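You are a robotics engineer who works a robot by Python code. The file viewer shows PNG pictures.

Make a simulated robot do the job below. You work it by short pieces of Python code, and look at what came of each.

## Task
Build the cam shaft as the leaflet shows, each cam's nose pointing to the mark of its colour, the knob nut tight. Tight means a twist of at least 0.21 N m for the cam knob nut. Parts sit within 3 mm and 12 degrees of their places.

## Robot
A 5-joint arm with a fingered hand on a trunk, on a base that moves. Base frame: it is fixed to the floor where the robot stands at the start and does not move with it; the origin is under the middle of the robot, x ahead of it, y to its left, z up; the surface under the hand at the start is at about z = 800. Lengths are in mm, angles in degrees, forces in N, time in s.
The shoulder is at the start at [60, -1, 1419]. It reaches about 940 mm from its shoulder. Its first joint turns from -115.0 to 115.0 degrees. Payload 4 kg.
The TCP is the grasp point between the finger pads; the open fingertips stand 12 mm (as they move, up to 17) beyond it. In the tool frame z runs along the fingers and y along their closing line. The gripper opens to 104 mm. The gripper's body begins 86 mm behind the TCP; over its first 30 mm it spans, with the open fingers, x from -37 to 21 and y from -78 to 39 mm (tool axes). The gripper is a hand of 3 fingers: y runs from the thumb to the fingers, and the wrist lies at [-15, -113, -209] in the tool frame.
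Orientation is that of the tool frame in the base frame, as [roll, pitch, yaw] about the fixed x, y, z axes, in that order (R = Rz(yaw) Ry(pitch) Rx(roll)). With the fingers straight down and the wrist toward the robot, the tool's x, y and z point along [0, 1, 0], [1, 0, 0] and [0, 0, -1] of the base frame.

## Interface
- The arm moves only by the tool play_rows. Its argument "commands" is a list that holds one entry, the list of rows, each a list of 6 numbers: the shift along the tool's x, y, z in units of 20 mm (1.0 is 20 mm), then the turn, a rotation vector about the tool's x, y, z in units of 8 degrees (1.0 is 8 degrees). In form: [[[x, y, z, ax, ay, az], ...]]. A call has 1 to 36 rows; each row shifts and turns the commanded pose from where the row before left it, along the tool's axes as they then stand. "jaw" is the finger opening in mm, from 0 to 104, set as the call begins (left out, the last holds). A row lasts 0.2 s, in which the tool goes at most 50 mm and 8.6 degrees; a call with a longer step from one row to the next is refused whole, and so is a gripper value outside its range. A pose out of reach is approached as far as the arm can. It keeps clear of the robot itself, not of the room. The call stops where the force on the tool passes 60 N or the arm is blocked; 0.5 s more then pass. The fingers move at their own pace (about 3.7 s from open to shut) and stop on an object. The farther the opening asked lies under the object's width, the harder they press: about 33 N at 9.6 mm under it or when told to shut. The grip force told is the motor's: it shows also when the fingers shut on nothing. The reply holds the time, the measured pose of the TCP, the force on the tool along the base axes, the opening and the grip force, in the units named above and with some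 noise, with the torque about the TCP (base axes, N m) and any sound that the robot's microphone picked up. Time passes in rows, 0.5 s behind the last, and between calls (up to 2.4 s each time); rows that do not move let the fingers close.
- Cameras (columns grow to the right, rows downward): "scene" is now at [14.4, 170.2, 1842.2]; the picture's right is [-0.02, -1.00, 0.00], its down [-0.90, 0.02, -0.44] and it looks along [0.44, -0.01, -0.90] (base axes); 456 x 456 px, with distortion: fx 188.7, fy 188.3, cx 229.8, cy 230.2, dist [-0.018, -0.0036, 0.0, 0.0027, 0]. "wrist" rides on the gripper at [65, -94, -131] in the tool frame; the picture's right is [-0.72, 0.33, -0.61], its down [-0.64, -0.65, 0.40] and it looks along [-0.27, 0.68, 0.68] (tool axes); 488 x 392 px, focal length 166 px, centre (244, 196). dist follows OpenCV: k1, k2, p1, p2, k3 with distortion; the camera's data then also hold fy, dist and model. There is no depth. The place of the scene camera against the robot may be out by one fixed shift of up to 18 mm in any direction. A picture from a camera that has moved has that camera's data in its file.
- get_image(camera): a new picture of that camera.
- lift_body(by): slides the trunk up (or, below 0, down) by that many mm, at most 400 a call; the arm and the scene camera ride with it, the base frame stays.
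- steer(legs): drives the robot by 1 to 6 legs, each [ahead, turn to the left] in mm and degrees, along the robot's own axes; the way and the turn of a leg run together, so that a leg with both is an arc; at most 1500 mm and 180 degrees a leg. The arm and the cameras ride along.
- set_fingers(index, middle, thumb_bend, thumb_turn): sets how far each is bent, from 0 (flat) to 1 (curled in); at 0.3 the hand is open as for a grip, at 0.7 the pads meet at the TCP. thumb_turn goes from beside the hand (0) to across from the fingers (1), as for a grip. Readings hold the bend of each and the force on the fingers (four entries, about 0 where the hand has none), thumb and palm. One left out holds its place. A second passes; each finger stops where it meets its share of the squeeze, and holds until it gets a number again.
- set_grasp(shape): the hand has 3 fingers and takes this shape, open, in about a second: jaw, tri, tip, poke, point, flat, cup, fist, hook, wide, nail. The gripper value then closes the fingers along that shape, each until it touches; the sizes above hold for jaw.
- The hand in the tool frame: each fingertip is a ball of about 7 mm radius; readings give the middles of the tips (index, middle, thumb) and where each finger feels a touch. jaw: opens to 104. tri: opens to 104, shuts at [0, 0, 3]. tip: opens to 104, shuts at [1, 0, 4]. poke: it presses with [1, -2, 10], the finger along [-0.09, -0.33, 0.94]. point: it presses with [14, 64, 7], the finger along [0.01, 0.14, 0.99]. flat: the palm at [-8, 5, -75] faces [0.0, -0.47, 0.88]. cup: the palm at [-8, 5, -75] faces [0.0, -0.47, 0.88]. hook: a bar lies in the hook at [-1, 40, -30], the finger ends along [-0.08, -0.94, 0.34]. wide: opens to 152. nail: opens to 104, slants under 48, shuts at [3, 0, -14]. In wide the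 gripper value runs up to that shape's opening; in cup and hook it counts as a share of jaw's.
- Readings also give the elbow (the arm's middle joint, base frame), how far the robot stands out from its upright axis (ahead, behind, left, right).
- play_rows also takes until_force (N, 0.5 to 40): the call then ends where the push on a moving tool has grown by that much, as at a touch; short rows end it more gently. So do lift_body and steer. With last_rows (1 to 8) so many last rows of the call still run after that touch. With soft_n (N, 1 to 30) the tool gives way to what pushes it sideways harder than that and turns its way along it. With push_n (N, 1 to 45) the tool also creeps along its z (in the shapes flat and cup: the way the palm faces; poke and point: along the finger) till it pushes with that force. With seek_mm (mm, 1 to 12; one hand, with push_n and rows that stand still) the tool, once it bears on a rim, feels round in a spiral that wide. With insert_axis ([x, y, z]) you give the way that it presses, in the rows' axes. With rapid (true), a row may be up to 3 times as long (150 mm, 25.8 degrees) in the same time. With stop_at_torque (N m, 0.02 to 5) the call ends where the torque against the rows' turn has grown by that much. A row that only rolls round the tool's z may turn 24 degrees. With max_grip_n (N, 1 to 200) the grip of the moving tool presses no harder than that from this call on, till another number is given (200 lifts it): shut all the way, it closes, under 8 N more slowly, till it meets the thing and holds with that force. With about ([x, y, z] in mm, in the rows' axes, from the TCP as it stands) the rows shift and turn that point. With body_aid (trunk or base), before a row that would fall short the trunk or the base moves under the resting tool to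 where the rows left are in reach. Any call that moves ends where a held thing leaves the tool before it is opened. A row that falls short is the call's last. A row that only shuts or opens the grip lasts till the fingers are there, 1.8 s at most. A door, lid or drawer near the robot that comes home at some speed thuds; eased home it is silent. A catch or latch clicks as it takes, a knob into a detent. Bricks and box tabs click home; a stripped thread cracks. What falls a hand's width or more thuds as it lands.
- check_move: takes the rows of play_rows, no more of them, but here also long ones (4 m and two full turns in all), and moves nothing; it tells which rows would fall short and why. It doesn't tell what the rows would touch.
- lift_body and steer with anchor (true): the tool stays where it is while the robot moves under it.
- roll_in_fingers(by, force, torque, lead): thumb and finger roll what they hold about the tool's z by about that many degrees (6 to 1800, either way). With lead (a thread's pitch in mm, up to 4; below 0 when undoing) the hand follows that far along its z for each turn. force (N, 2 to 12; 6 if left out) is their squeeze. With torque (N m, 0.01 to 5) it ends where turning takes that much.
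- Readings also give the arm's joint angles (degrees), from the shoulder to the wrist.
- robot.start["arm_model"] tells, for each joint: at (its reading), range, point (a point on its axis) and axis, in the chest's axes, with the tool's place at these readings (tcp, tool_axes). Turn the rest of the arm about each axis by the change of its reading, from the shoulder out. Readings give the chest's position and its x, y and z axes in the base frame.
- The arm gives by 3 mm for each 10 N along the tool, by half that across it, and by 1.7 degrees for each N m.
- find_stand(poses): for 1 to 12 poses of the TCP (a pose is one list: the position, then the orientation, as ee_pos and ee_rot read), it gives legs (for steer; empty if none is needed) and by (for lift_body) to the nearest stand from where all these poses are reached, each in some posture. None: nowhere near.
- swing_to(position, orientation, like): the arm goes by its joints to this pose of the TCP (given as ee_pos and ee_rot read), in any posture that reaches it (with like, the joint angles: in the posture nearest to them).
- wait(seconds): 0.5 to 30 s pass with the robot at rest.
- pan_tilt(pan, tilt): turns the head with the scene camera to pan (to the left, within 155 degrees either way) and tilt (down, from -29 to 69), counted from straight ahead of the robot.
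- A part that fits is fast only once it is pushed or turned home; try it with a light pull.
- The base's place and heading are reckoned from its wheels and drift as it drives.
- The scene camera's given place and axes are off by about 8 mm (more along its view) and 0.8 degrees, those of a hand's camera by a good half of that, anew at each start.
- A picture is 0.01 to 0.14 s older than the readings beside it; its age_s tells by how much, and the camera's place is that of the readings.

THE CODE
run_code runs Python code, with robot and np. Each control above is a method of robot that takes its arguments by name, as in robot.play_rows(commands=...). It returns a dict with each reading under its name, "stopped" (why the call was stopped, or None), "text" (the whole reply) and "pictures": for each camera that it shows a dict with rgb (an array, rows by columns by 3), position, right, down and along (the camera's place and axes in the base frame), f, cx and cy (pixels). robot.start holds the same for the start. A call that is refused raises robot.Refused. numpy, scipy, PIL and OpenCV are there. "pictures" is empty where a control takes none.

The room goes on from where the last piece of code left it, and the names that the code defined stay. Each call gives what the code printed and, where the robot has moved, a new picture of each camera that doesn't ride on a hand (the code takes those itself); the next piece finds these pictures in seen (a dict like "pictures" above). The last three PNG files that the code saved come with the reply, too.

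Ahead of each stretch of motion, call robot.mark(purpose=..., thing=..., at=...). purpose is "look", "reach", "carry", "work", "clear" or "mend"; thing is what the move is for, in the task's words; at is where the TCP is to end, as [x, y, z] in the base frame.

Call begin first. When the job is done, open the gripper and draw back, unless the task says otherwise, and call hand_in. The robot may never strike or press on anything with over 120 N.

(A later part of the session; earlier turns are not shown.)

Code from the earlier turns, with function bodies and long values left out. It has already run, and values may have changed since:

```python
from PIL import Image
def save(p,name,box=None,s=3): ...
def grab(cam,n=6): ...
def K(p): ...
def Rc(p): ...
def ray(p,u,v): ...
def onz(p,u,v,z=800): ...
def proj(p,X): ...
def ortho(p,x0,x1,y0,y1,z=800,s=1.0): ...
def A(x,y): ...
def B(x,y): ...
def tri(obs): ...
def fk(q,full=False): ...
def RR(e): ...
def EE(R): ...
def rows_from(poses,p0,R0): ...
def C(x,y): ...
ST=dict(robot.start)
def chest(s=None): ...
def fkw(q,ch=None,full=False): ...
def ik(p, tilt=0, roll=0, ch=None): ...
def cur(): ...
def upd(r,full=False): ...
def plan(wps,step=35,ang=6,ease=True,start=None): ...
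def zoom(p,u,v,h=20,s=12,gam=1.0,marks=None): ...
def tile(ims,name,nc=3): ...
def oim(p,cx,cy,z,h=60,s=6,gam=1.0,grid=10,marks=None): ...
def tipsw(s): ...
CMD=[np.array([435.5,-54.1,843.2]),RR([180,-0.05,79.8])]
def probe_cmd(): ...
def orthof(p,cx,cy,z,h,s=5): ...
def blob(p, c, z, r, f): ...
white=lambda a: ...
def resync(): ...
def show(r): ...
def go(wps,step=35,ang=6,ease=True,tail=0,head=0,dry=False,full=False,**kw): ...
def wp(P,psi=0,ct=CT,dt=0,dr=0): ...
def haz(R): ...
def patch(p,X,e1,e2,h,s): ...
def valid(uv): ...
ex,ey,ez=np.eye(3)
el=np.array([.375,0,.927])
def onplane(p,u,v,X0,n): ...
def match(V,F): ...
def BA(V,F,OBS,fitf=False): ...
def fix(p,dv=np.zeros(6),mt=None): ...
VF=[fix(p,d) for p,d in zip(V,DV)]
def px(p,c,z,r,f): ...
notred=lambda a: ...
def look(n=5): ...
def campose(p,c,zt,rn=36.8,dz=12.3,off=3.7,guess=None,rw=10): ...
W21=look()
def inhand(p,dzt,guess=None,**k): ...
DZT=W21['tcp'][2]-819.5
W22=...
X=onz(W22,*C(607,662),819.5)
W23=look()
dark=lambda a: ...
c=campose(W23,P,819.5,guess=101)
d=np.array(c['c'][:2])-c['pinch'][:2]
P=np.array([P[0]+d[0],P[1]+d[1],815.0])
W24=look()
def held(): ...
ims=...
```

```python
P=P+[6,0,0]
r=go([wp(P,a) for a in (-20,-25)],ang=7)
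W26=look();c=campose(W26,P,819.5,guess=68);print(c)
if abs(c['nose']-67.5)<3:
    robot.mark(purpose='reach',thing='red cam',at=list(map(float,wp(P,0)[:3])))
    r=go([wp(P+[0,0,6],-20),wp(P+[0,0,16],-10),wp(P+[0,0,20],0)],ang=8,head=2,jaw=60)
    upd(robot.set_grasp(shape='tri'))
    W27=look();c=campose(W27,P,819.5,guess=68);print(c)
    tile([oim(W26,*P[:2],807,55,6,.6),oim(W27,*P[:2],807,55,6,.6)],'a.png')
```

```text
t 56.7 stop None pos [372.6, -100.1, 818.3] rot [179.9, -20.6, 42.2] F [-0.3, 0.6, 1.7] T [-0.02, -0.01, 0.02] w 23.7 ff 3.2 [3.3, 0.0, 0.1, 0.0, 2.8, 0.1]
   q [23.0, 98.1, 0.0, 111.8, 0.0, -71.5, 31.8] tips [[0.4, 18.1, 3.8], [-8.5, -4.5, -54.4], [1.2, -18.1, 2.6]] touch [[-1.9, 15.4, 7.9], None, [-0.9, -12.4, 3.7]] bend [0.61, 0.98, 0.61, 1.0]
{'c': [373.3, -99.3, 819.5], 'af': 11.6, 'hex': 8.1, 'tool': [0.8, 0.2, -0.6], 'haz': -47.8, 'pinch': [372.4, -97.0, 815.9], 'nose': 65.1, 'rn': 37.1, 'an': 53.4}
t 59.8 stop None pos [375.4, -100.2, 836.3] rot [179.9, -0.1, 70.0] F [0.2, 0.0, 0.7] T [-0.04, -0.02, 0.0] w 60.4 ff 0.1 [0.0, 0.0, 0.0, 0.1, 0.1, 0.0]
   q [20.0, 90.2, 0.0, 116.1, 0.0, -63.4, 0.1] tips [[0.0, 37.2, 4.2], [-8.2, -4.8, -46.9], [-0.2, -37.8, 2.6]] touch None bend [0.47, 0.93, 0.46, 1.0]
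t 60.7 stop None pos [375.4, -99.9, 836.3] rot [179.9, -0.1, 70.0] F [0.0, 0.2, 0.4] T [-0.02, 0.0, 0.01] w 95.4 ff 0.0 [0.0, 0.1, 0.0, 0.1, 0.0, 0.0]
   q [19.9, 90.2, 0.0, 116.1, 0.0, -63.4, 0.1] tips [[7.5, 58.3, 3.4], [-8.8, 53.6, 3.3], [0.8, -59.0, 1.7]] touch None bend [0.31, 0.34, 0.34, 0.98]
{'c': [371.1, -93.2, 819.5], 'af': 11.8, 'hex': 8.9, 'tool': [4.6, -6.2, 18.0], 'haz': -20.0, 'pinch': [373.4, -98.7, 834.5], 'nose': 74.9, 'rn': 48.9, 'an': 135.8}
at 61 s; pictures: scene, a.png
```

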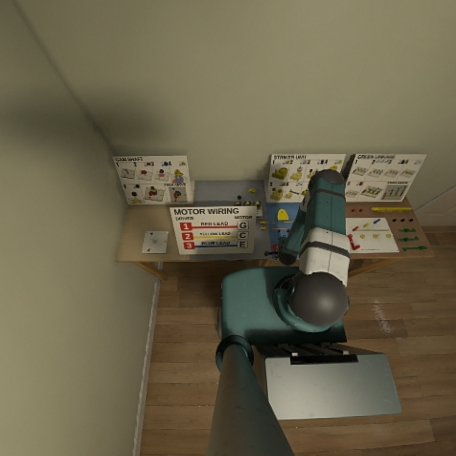

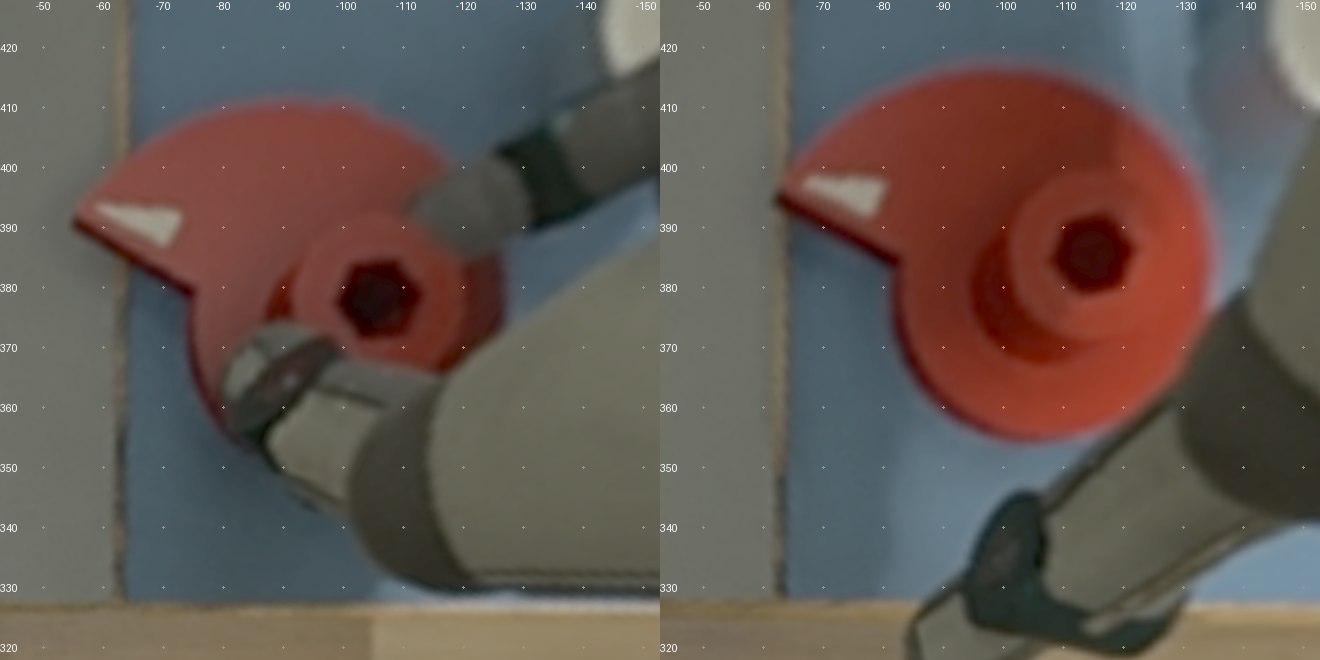

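```python
c=campose(W27,(379,-107),819.5,guess=68);print(c)
CT=np.array([-1.0,-2.0,3.0])
P=np.array([c['c'][0],c['c'][1],816.5])
r=go([wp(P+[0,0,12]),wp(P)],step=5,jaw=42)
W28=look();c=campose(W28,P,819.5,guess=68);print(c)
tile([oim(W28,*P[:2],807,55,6,.6),zoom(W28,230,230,55,6,.6)],'a.png')
```

```text
{'c': [379.8, -106.6, 819.5], 'af': 11.3, 'hex': 9.6, 'tool': [-5.0, 6.4, 18.0], 'haz': -20.0, 'pinch': [373.4, -98.7, 834.5], 'nose': 67.4, 'rn': 36.3, 'an': 56.5}
t 63.0 stop None pos [381.8, -108.3, 818.2] rot [180.0, 0.0, 68.9] F [0.3, 0.4, 0.0] T [0.05, 0.02, 0.04] w 41.4 ff 0.1 [0.1, 0.2, 0.1, 0.0, 0.0, 0.1]
   q [20.9, 92.6, 0.0, 111.7, 0.0, -61.4, 0.0] tips [[9.0, 28.6, 3.7], [-9.2, 28.7, 2.0], [-1.1, -28.2, 2.9]] touch None bend [0.54, 0.54, 0.55, 1.0]
{'c': [378.7, -106.4, 819.5], 'af': 11.6, 'hex': 8.1, 'tool': [0.9, -3.8, -0.5], 'haz': -21.0, 'pinch': [379.7, -108.8, 816.0], 'nose': 67.3, 'rn': 36.6, 'an': 54.0}
at 63 s; pictures: scene, a.png
```

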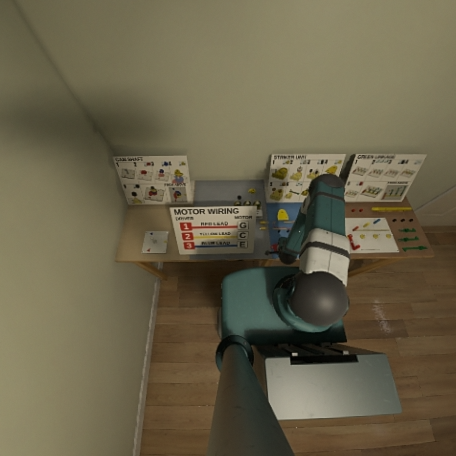

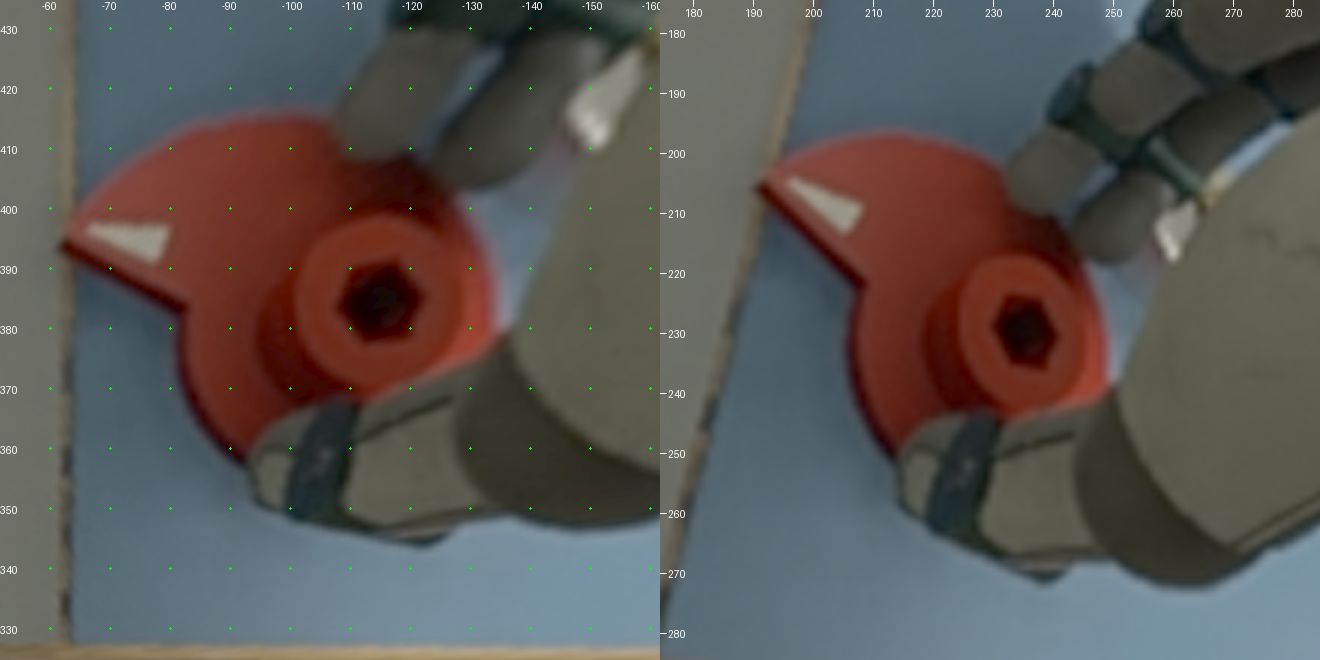

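```python
CT=np.array([0,-1.0,3.0])
r=go([CMD[0]+CMD[1]@np.array([.8,-2.2,0.3])],ease=False,tail=6,jaw=0,max_grip_n=10)
W29=look();c=campose(W29,P,819.5,guess=68);print(c)
tile([oim(W29,*P[:2],807,55,6,.6),zoom(W29,230,230,55,6,.6)],'a.png')
```

```text
t 64.7 stop None pos [378.4, -107.5, 818.6] rot [-180.0, -0.1, 69.1] F [0.1, -0.7, 0.0] T [0.02, 0.01, 0.02] w 19.2 ff 6.9 [3.0, 4.8, 0.0, 0.0, 6.8, 0.0]
   q [20.8, 92.7, 0.0, 112.0, 0.0, -61.8, 0.1] tips [[9.0, 15.1, 4.4], [-9.4, 17.4, 4.0], [-0.4, -17.6, 3.3]] touch [[6.2, 10.9, 3.6], [-6.4, 13.1, 4.1], [-1.5, -12.3, 3.3]] bend [0.64, 0.62, 0.63, 1.0]
   >> mean force: [-0.02, -0.19, -0.12]
{'c': [380.3, -108.1, 819.5], 'af': 11.8, 'hex': 14.1, 'tool': [-0.4, 1.4, -0.6], 'haz': -21.0, 'pinch': [378.2, -106.8, 815.9], 'nose': 72.8, 'rn': 36.5, 'an': 54.5}
at 65 s; pictures: scene, a.png
```

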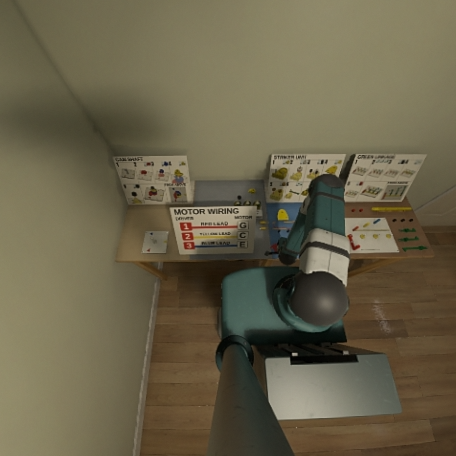

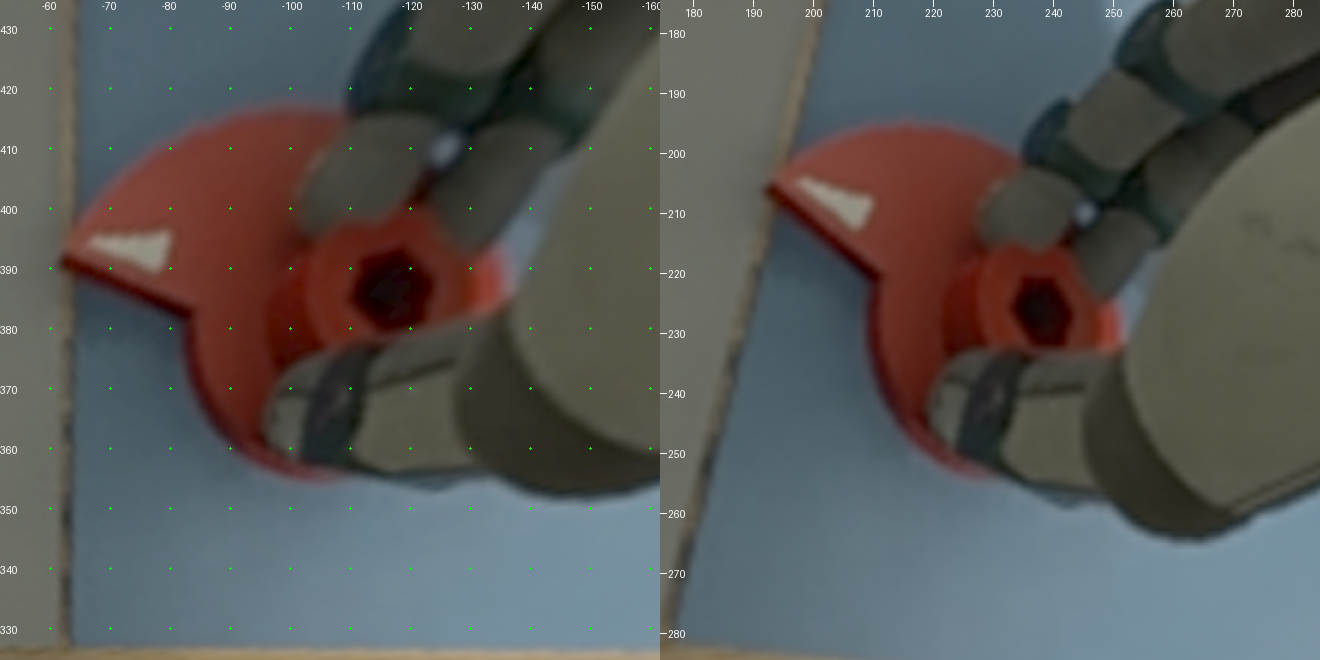

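```python
DZT=-0.6
robot.mark(purpose='carry',thing='red cam',at=[444,619,930])
r=go([[380,-108,850],[450,-110,1030],[560,-50,1135],[615,150,1145],[555,430,1140],[444,619,1100]],step=40)
def held(): return min(ST['finger forces'][0]+ST['finger forces'][1],ST['finger forces'][4])>1.5 and 15<ST['grip_width']<32
def inhand(p,dzt,guess=None,**k):
    X=p['tcp']+p['Rt']@np.array([0,0,dzt]);c=campose(p,X,X[2],guess=None if guess is None else guess+haz(p['Rt']),**k)
    if guess is not None: c['rel']=round(c['nose']-c['haz'],1)
    return c
W30=look();print(inhand(W30,DZT,94));S3=grab('scene',6)
save(W30,'a.png',None,2.5)
save(S3,'b.png',(200,150,400,280),6)
```

```text
t 71.3 stop None pos [444.3, 619.4, 1100.4] rot [-180.0, -0.1, 146.8] F [0.1, -0.2, -0.6] T [-0.02, 0.01, 0.02] w 17.1 ff 7.2 [2.7, 4.6, 0.1, 0.0, 5.7, 0.0]
   q [-57.0, 66.9, 0.0, 64.8, 0.0, 11.4, 0.3] tips [[8.3, 16.3, 3.3], [-9.4, 17.4, 4.0], [1.0, -17.9, 3.2]] touch [[4.3, 11.1, 3.7], [-7.1, 11.7, 4.2], [-2.2, -11.8, 3.2]] bend [0.64, 0.62, 0.64, 1.0]
{'c': [445.3, 620.8, 1100.9], 'af': 11.6, 'hex': 30.7, 'tool': [-0.2, 1.0, -0.6], 'haz': 56.8, 'pinch': [444.0, 619.3, 1097.3], 'nose': 149.6, 'rn': 36.3, 'an': 57.0, 'rel': 92.8}
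at 71 s; pictures: scene, a.png, b.png
```

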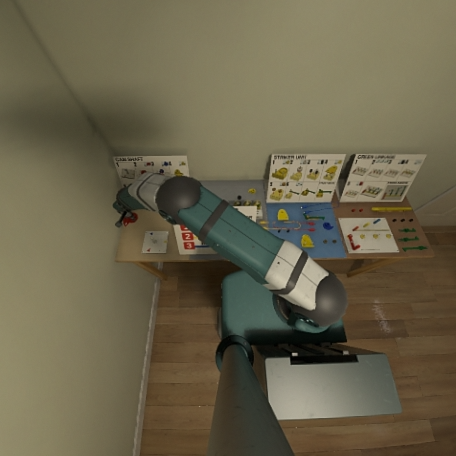

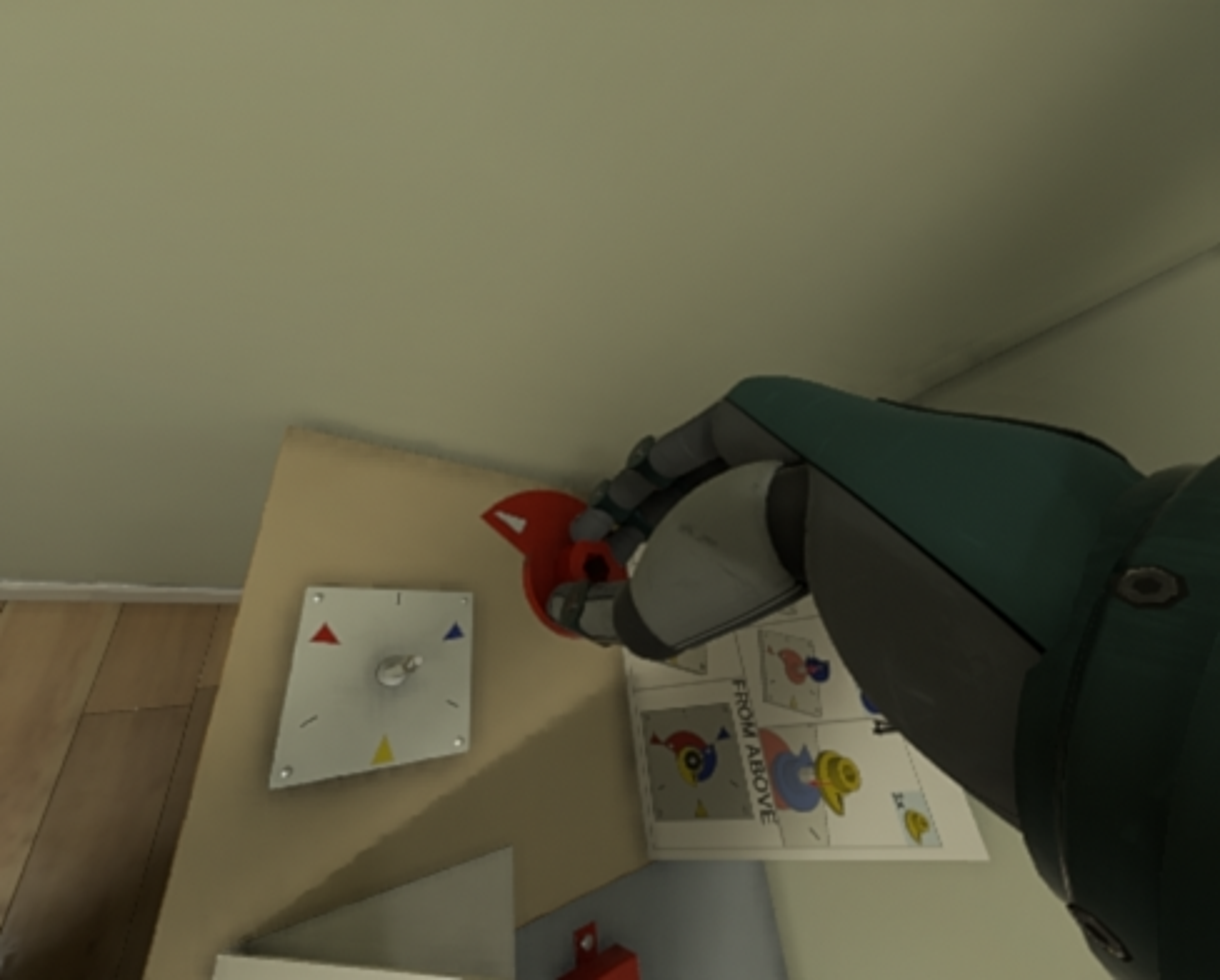

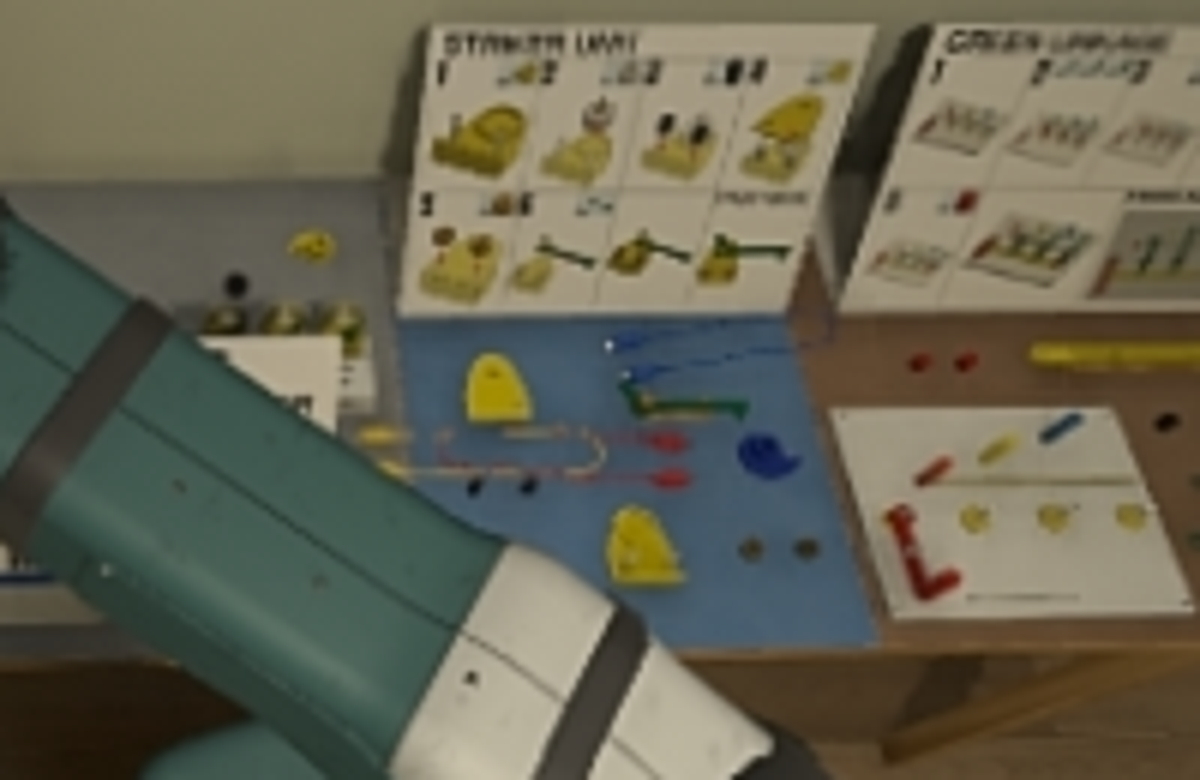

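```python
print('sign left corner',onz(W30,*C(218,955),806),'support',onz(W30,*C(512,848),804))
ims=[oim(W30,444,619,806,80,4,1)]
z0=ST['chest position'][2]
r=upd(robot.lift_body(by=-150))
print(ST['chest position']);print(resync())
W31=look();print(inhand(W31,DZT,94))
ims.append(oim(W31,444,619,806,80,4,1))
tile(ims,'a.png')
def leaf(p):
    a,_=patch(p,np.array([765,630,930.]),-ey,-el,215,1.5);return Image.fromarray(np.clip(a*1.4,0,255).astype(np.uint8))
tile([leaf(W30),leaf(W31)],'b.png')
tile([zoom(W,*proj(W,[444,619,830])[0],25,12,1) for W in (W30,W31)],'c.png')
```

```text
sign left corner [359.99 461.89 806.  ] support [551.72 460.29 804.  ]
t 73.5 stop None pos [443.2, 619.9, 951.4] rot [179.9, -0.1, 146.8] F [0.4, 0.5, -0.1] T [0.03, -0.01, -0.03] w 18.7 ff 6.8 [2.4, 5.2, 0.0, 0.0, 6.4, 0.0]
   q [-57.1, 67.0, 0.0, 64.7, 0.0, 11.4, 0.4] tips [[7.8, 14.8, 4.2], [-9.4, 17.4, 4.0], [-0.2, -16.3, 3.5]] touch [[5.5, 10.5, 4.2], [-7.4, 12.7, 4.4], [-2.1, -12.0, 3.0]] bend [0.64, 0.62, 0.63, 1.0]
[-0.1, -1.1, 1269.9]
[444.53 619.62 950.48]
{'c': [445.1, 620.9, 952.0], 'af': 11.6, 'hex': 34.8, 'tool': [-0.9, 1.1, -0.6], 'haz': 56.8, 'pinch': [443.2, 619.6, 948.4], 'nose': 151.8, 'rn': 36.6, 'an': 55.8, 'rel': 95.0}
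at 74 s; pictures: scene, a.png, b.png, c.png
```

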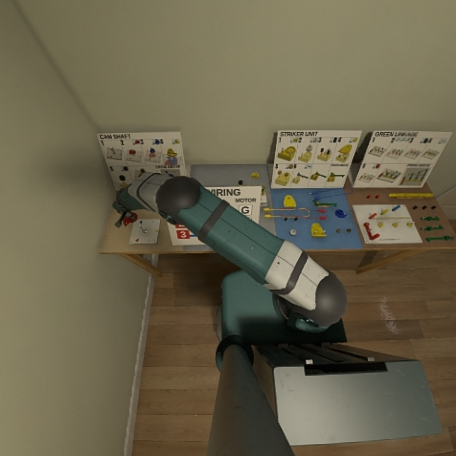

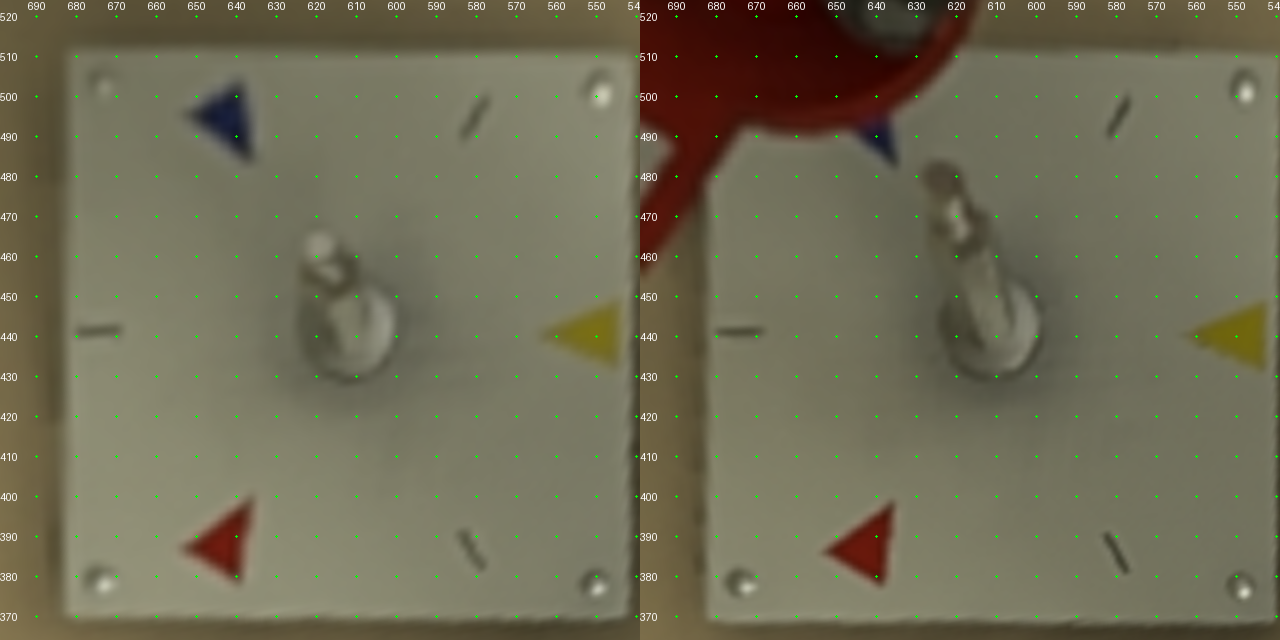

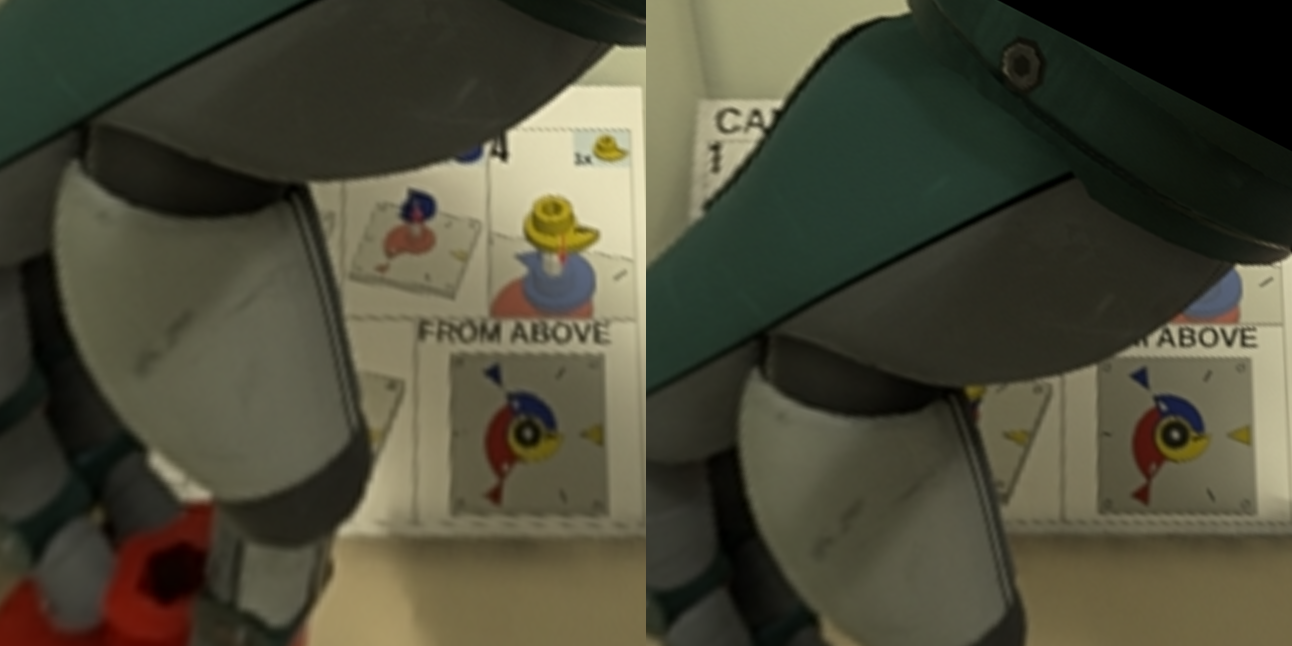

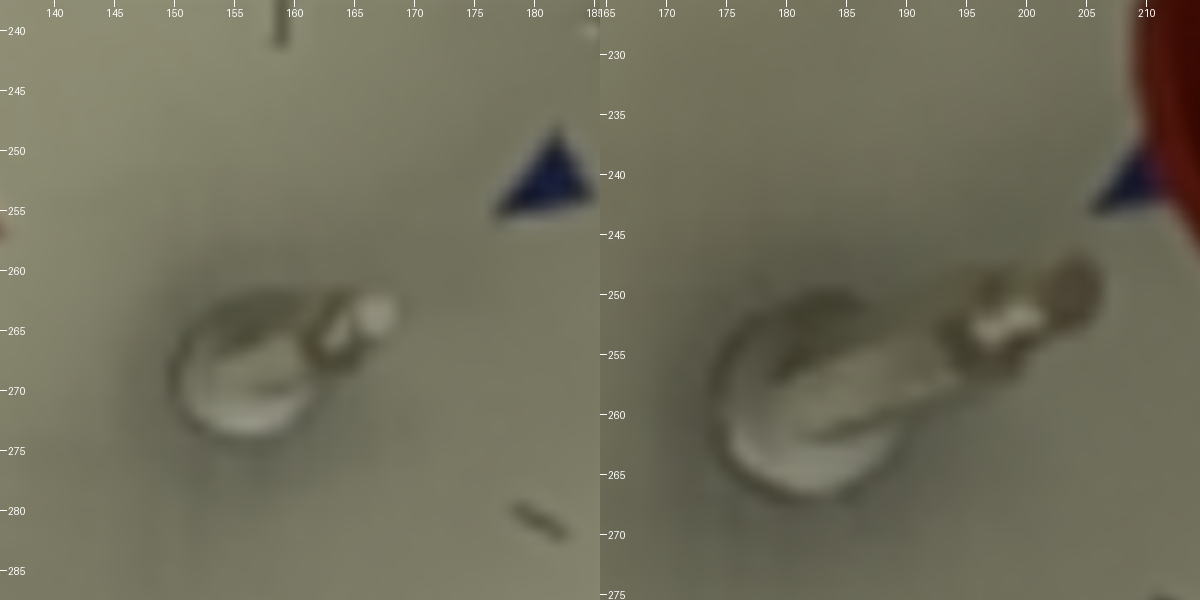

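```python
def lum(a): return a.mean(-1)
def wcen(p,c,z,r,f):
    c=np.array(c[:2],float)
    for it in range(3):
        a,X,Y=orthof(p,c[0],c[1],z,r+1);g=f(a);d=np.hypot(X-c[0],Y-c[1])
        bg=np.median(g[(d>r-1.5)&(d<r)]);w=np.clip(g-bg,0,None)*(d<r);w=np.clip(w-.3*w.max(),0,.4*w.max())
        c=np.array([(X*w).sum(),(Y*w).sum()])/w.sum()
    return np.r_[c,z]
nb=lambda a:-a[...,2]
def marks(p,c=(440.7,612),z=806,angs=(90,150,210,270,330)):
    out=[]
    for a in angs:
        rad=62.5 if a in(150,270,30) else 62
        out.append(wcen(p,np.add(c,[rad*np.cos(np.radians(a)),rad*np.sin(np.radians(a))]),z,13 if a in(150,30) else 7.5,nb if a!=270 else lambda x:x[...,0]-x[...,2]))
    return np.array(out)
m30=marks(W30);m31=marks(W31)
for a,b in zip(m30,m31): print(a,b,tri([(W30,*proj(W30,a)[0]),(W31,*proj(W31,b)[0])]))
for m in (m30,m31):
    t=m[[0,2,4]];c=t.mean(0);print('centre',c,np.linalg.norm(t-c,axis=1),np.degrees(np.arctan2(t[:,1]-c[1],t[:,0]-c[0])))
print(tri([(W30,166.7,263.7),(W31,203.7,250)]))
for z in (855,860,865,870,875,880,885): print(z,onz(W30,166.7,263.7,z),onz(W31,203.7,250,z),onz(W31,197,253.5,z))
print(W30['tcp'],W31['tcp'])
```

```text
[441.34 674.37 806.  ] [441.08 673.82 806.  ] (array([442.17, 675.03, 802.77]), [0.04672702993139083, 0.06285222410380452])
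[388.39 642.9  806.  ] [387.44 642.28 806.  ] (array([389.36, 644.68, 795.3 ]), [0.10661120404925707, 0.14862262067837623])
[386.73 581.29 806.  ] [385.83 579.98 806.  ] (array([388.39, 580.78, 789.79]), [0.38839548513470795, 0.556389411729983])
[440.76 550.69 806.  ] [440.36 549.05 806.  ] (array([440.27, 549.96, 807.01]), [0.5270813441275851, 0.7459262260836099])
[494.42 580.52 806.  ] [494.95 579.36 806.  ] (array([493.43, 579.92, 808.75]), [0.28307338544278254, 0.382583990620426])
centre [440.83 612.06 806.  ] [62.31 62.24 62.18] [  89.53 -150.37  -30.48]
centre [440.62 611.05 806.  ] [62.77 62.99 62.9 ] [  89.58 -150.44  -30.25]
(array([441.02, 611.33, 881.81]), [0.3127878216411187, 0.4614952866659878])
855 [448.37 614.52 855.  ] [454.46 615.25 855.  ] [444.38 610.8  855.  ]
860 [446.96 614.03 860.  ] [451.99 614.42 860.  ] [442.13 610.07 860.  ]
865 [445.56 613.53 865.  ] [449.51 613.59 865.  ] [439.87 609.33 865.  ]
870 [444.16 613.04 870.  ] [447.03 612.76 870.  ] [437.62 608.6  870.  ]
875 [442.76 612.54 875.  ] [444.56 611.92 875.  ] [435.37 607.87 875.  ]
880 [441.36 612.05 880.  ] [442.08 611.09 880.  ] [433.11 607.13 880.  ]
885 [439.96 611.55 885.  ] [439.6  610.26 885.  ] [430.86 606.4  885.  ]
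[ 444.56  620.08 1100.35] [443.71 620.47 951.36]
at 74 s; pictures: none, as the robot has not moved
```

```python
robot.mark(purpose='carry',thing='red cam',at=[438.7,610.4,831])
r=go([[439.3,610.3,909]],step=15)
W32=look();c=inhand(W32,DZT,94);print(c)
def plate(p,z=809):
    angs=[210,270,150];m=marks(p,(440,611),z,angs)
    return m
print(plate(W32),plate(W31),marks(W31,(440,611),809,(90,210,330)).mean(0))
tile([oim(W32,444,619,809,80,4,1),zoom(W32,215,240,40,8,.8,proj(W32,[[439.7,611,z] for z in (813,865,885)]))],'a.png')
```

```text
t 74.9 stop None pos [438.7, 611.2, 908.7] rot [179.9, -0.1, 146.7] F [0.1, -1.0, -0.1] T [0.0, 0.01, -0.02] w 18.7 ff 6.9 [2.4, 5.3, 0.0, 0.1, 6.4, 0.1]
   q [-57.0, 70.7, 0.0, 65.4, 0.0, 6.9, 0.3] tips [[7.8, 14.8, 4.2], [-9.4, 17.4, 4.0], [-0.2, -16.3, 3.5]] touch [[5.4, 10.7, 3.4], [-6.8, 13.2, 3.7], [-1.8, -11.8, 3.3]] bend [0.64, 0.62, 0.63, 1.0]
{'c': [441.1, 611.1, 909.3], 'af': 11.5, 'hex': 35.0, 'tool': [-0.9, 1.1, -0.6], 'haz': 56.7, 'pinch': [439.2, 609.8, 905.7], 'nose': 151.8, 'rn': 36.6, 'an': 55.7, 'rel': 95.1}
[[386.3  580.34 809.  ]
 [440.49 549.41 809.  ]
 [388.05 642.33 809.  ]] [[385.35 579.95 809.  ]
 [439.29 549.35 809.  ]
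 [386.95 641.58 809.  ]] [439.55 610.69 809.  ]
at 75 s; pictures: scene, a.png
```

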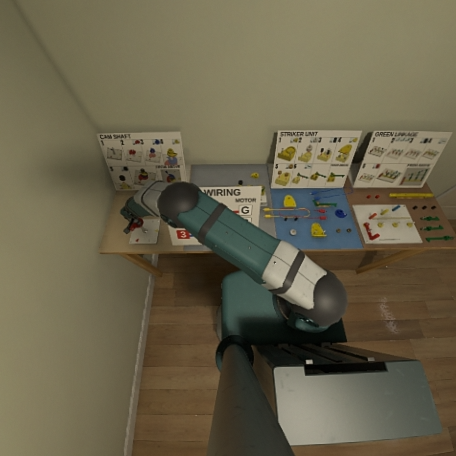

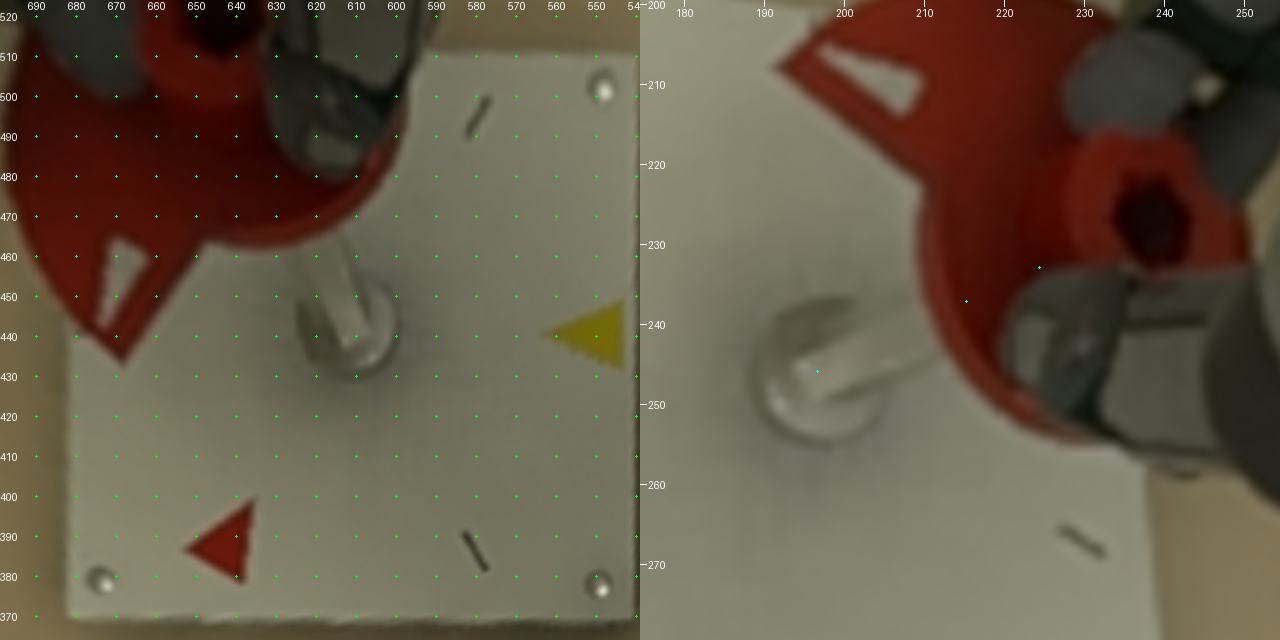

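```python
r=go([[438.9,610.3,903],[438.9,610.3,826]],step=3,ease=False,until_force=3)
W33=look();c=inhand(W33,DZT,94);print(c)
print(plate(W33))
tile([oim(W33,444,619,809,80,4,1),zoom(W33,225,235,40,8,.8)],'a.png')
```

```text
t 77.1 stop stopped in row 8: the force on the tool changed by as much as was asked; the commanded pose now lies on the row's line, as far along as the tool got pos [439.5, 609.8, 891.2] rot [179.9, -0.1, 146.7] F [-0.6, -0.1, 1.3] T [0.02, -0.02, -0.02] w 18.9 ff 9.3 [2.0, 5.1, 0.1, 0.1, 7.4, 0.0]
   q [-57.0, 73.1, 0.0, 63.6, 0.0, 6.3, 0.3] tips [[8.8, 15.2, 3.2], [-9.4, 17.4, 4.0], [-0.2, -16.3, 3.5]] touch [[6.3, 11.1, 3.1], [-7.6, 12.0, 4.1], [-1.7, -12.7, 4.4]] bend [0.64, 0.63, 0.63, 1.0]
   >> stopped in row 8: the force on the tool changed by as much as was asked; the commanded pose now lies on the row's line, as far along as the tool got
{'c': [442.5, 612.0, 892.1], 'af': 9.2, 'hex': 51.7, 'tool': [-2.0, 2.7, -0.6], 'haz': 56.7, 'pinch': [438.9, 610.0, 888.5], 'nose': 153.6, 'rn': 37.6, 'an': 55.1, 'rel': 96.9}
[[386.45 580.09 809.  ]
 [440.56 549.08 809.  ]
 [388.2  641.98 809.  ]]
at 77 s; pictures: scene, a.png
```

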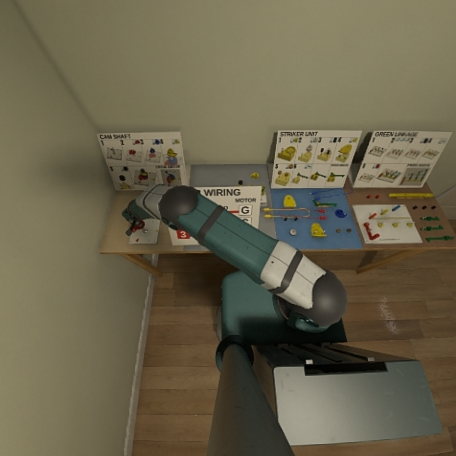

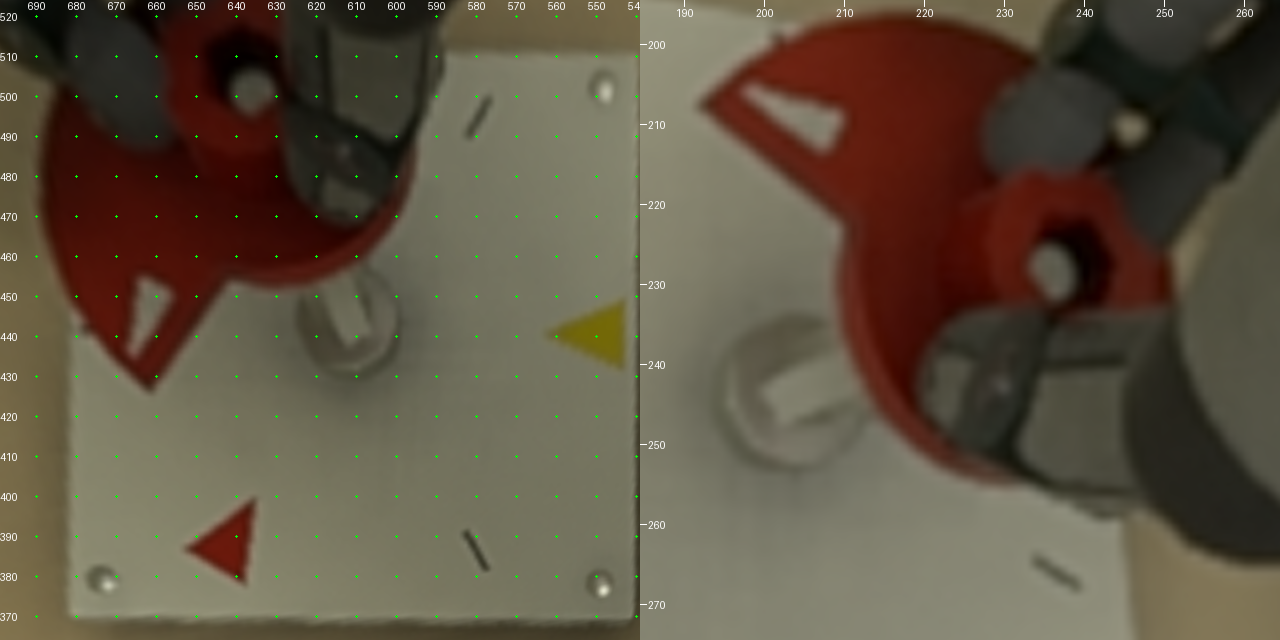

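```python
s=wcen(W33,onz(W33,236,228.6,890),890,5.5,lambda a:a[...,1]);u=proj(W33,s)[0];print(s,u)
print(tri([(W30,166.7,263.7),(W31,203.7,250),(W33,*u)]))
for z in (884,886,888,890,892): print(z,onz(W33,*u,z),onz(W31,203.7,250,z),onz(W30,166.7,263.7,z))
for z in (806,809,812,815):
    print(z,[np.round(np.linalg.norm(np.diff(marks(W,(440,611),z,(150,270)),axis=0)),2) for W in (W30,W31,W32,W33)],[marks(W,(440,611),z,(150,330)).mean(0)[:2] for W in (W30,W31,W32,W33)])
tile([zoom(W31,198,253,12,25,1),oim(W33,440,611,892,15,20,.6,5)],'a.png')
```

```text
[438.94 610.07 890.  ] [236.07 228.5 ]
(array([438.29, 610.21, 889.79]), [0.5695184336903907, 1.0343288854417396, 0.6633700770879539])
884 [443.54 611.98 884.  ] [440.1  610.43 884.  ] [440.24 611.65 884.  ]
886 [442.01 611.34 886.  ] [439.11 610.09 886.  ] [439.68 611.45 886.  ]
888 [440.47 610.7  888.  ] [438.12 609.76 888.  ] [439.12 611.26 888.  ]
890 [438.94 610.07 890.  ] [437.13 609.43 890.  ] [438.56 611.06 890.  ]
892 [437.4  609.43 892.  ] [436.14 609.1  892.  ] [437.99 610.86 892.  ]
806 [np.float64(106.04), np.float64(107.22), np.float64(108.1), np.float64(108.15)] [array([441.41, 611.71]), array([441.19, 610.83]), array([442.81, 611.58]), array([442.87, 611.35])]
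809 [np.float64(105.29), np.float64(106.05), np.float64(106.7), np.float64(106.63)] [array([440.71, 611.47]), array([440.12, 610.46]), array([441.46, 611.02]), array([441.41, 610.75])]
812 [np.float64(104.53), np.float64(104.87), np.float64(105.29), np.float64(105.12)] [array([440.02, 611.22]), array([439.04, 610.1 ]), array([440.11, 610.45]), array([439.95, 610.15])]
815 [np.float64(103.78), np.float64(103.7), np.float64(103.89), np.float64(103.6)] [array([439.32, 610.98]), array([437.96, 609.74]), array([438.77, 609.89]), array([438.49, 609.55])]
at 77 s; pictures: a.png
```

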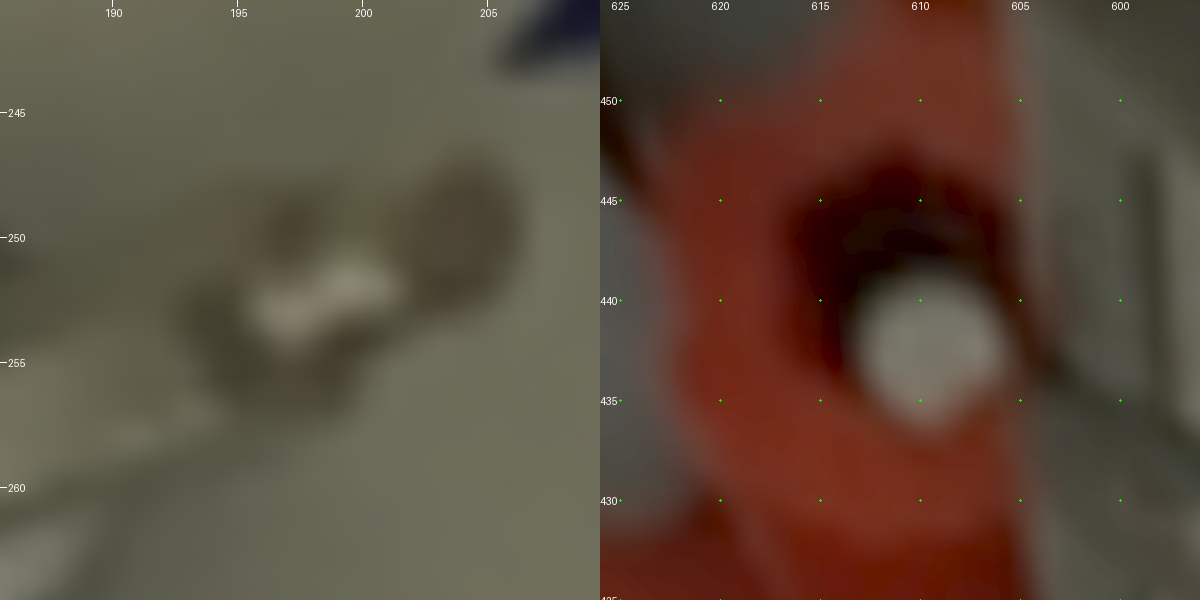

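```python
print(CMD[0])
t=CMD[0]+[-2.0,-1.4,1.0]
r=go([t,t-[0,0,2],[t[0],t[1],828]],step=2.2,ease=False,until_force=3.5)
W34=look()
print(W34['tcp'],marks(W34,(439,610),814.5,(210,270)),marks(W33,(439,610),814.5,(210,270)))
tile([oim(W34,439,610,814.5,80,4,1),zoom(W34,225,235,40,8,.8)],'a.png')
```

```text
[438.8  610.2  890.41]
t 83.1 stop stopped in row 28: the force on the tool changed by as much as was asked; the commanded pose now lies on the row's line, as far along as the tool got pos [436.6, 609.4, 838.5] rot [179.9, -0.1, 146.7] F [-0.8, 0.1, 0.7] T [-0.03, 0.05, -0.01] w 17.3 ff 9.6 [3.2, 5.9, 0.0, 0.1, 8.2, 0.0]
   q [-57.1, 80.6, 0.0, 57.9, 0.0, 4.5, 0.4] tips [[8.7, 14.8, 3.8], [-9.4, 17.4, 4.0], [-0.2, -16.3, 3.5]] touch [[6.6, 10.5, 4.7], [-7.7, 12.1, 3.6], [-2.1, -12.1, 2.8]] bend [0.64, 0.63, 0.64, 1.0]
   >> stopped in row 28: the force on the tool changed by as much as was asked; the commanded pose now lies on the row's line, as far along as the tool got
[436.53 608.72 838.57] [[384.26 578.71 814.5 ]
 [436.73 548.44 814.5 ]] [[385.2  579.79 814.5 ]
 [437.9  549.57 814.5 ]]
at 83 s; pictures: scene, a.png
```

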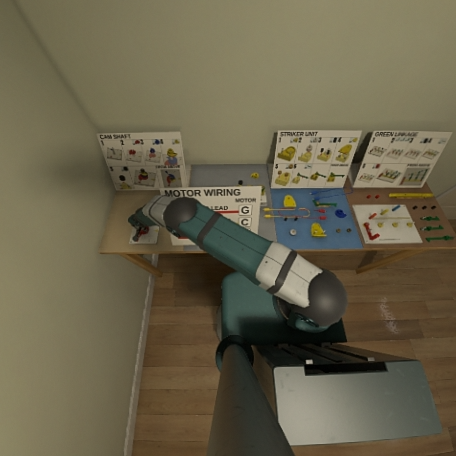

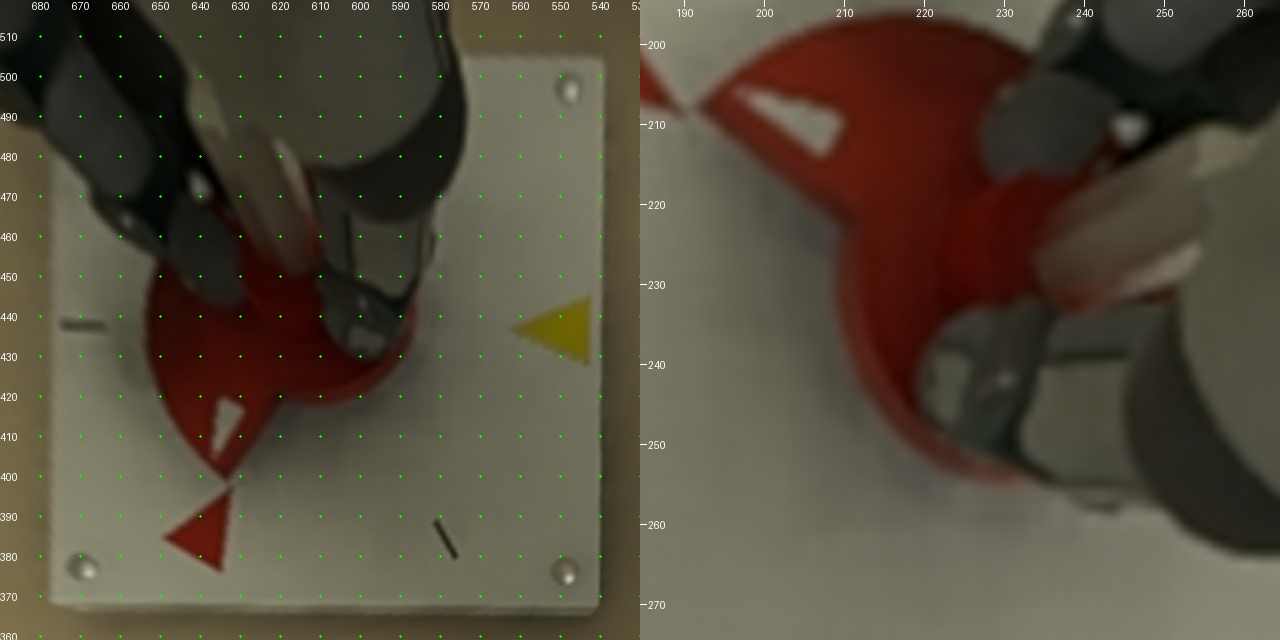

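```python
S4=grab('scene',6)
b=onz(VF[9],686/2-.5,239/2-.5,819.5);print(b)
oim(S4,540,-440,807,70,6,.7,20).save('b.png')
robot.mark(purpose='clear',thing='red cam',at=[437,609,910])
t=CMD[0].copy()
r=go([[t[0],t[1],912]],step=22,head=2,jaw=44)
W35=look()
robot.mark(purpose='reach',thing='blue cam',at=[528,-428,870])
r=go([[442,608,1020],[475,580,1115],[555,430,1140],[615,150,1145],[600,-150,1105],[540,-385,960],[528,-428,870]],step=44)
W36=look()
tile([oim(W35,439,610,827,80,4,1),oim(W36,528,-428,807,80,4,.6)],'a.png')
save(W36,'c.png',None,2)
```

```text
[ 533.24 -425.39  819.5 ]
t 85.9 stop None pos [436.7, 609.3, 910.6] rot [179.9, -0.1, 146.8] F [-0.8, 0.4, -0.5] T [0.0, 0.04, -0.02] w 43.9 ff 0.1 [0.0, 0.1, 0.1, 0.0, 0.0, 0.0]
   q [-57.1, 69.9, 0.0, 66.5, 0.0, 6.6, 0.4] tips [[9.6, 29.2, 4.6], [-8.1, 28.4, 4.5], [-0.5, -30.1, 2.7]] touch None bend [0.53, 0.53, 0.53, 1.0]
t 93.1 stop None pos [524.3, -429.0, 868.1] rot [-179.7, 0.1, 46.4] F [0.3, 0.1, -0.8] T [0.0, -0.03, 0.01] w 43.9 ff 0.0 [0.0, 0.1, 0.0, 0.1, 0.1, 0.0]
   q [43.9, 65.3, 0.0, 87.6, 0.0, -9.6, -0.3] tips [[9.6, 29.2, 4.6], [-8.1, 28.4, 4.5], [-0.5, -30.1, 2.7]] touch None bend [0.53, 0.53, 0.53, 1.0]
at 93 s; pictures: scene, b.png, a.png, c.png
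```

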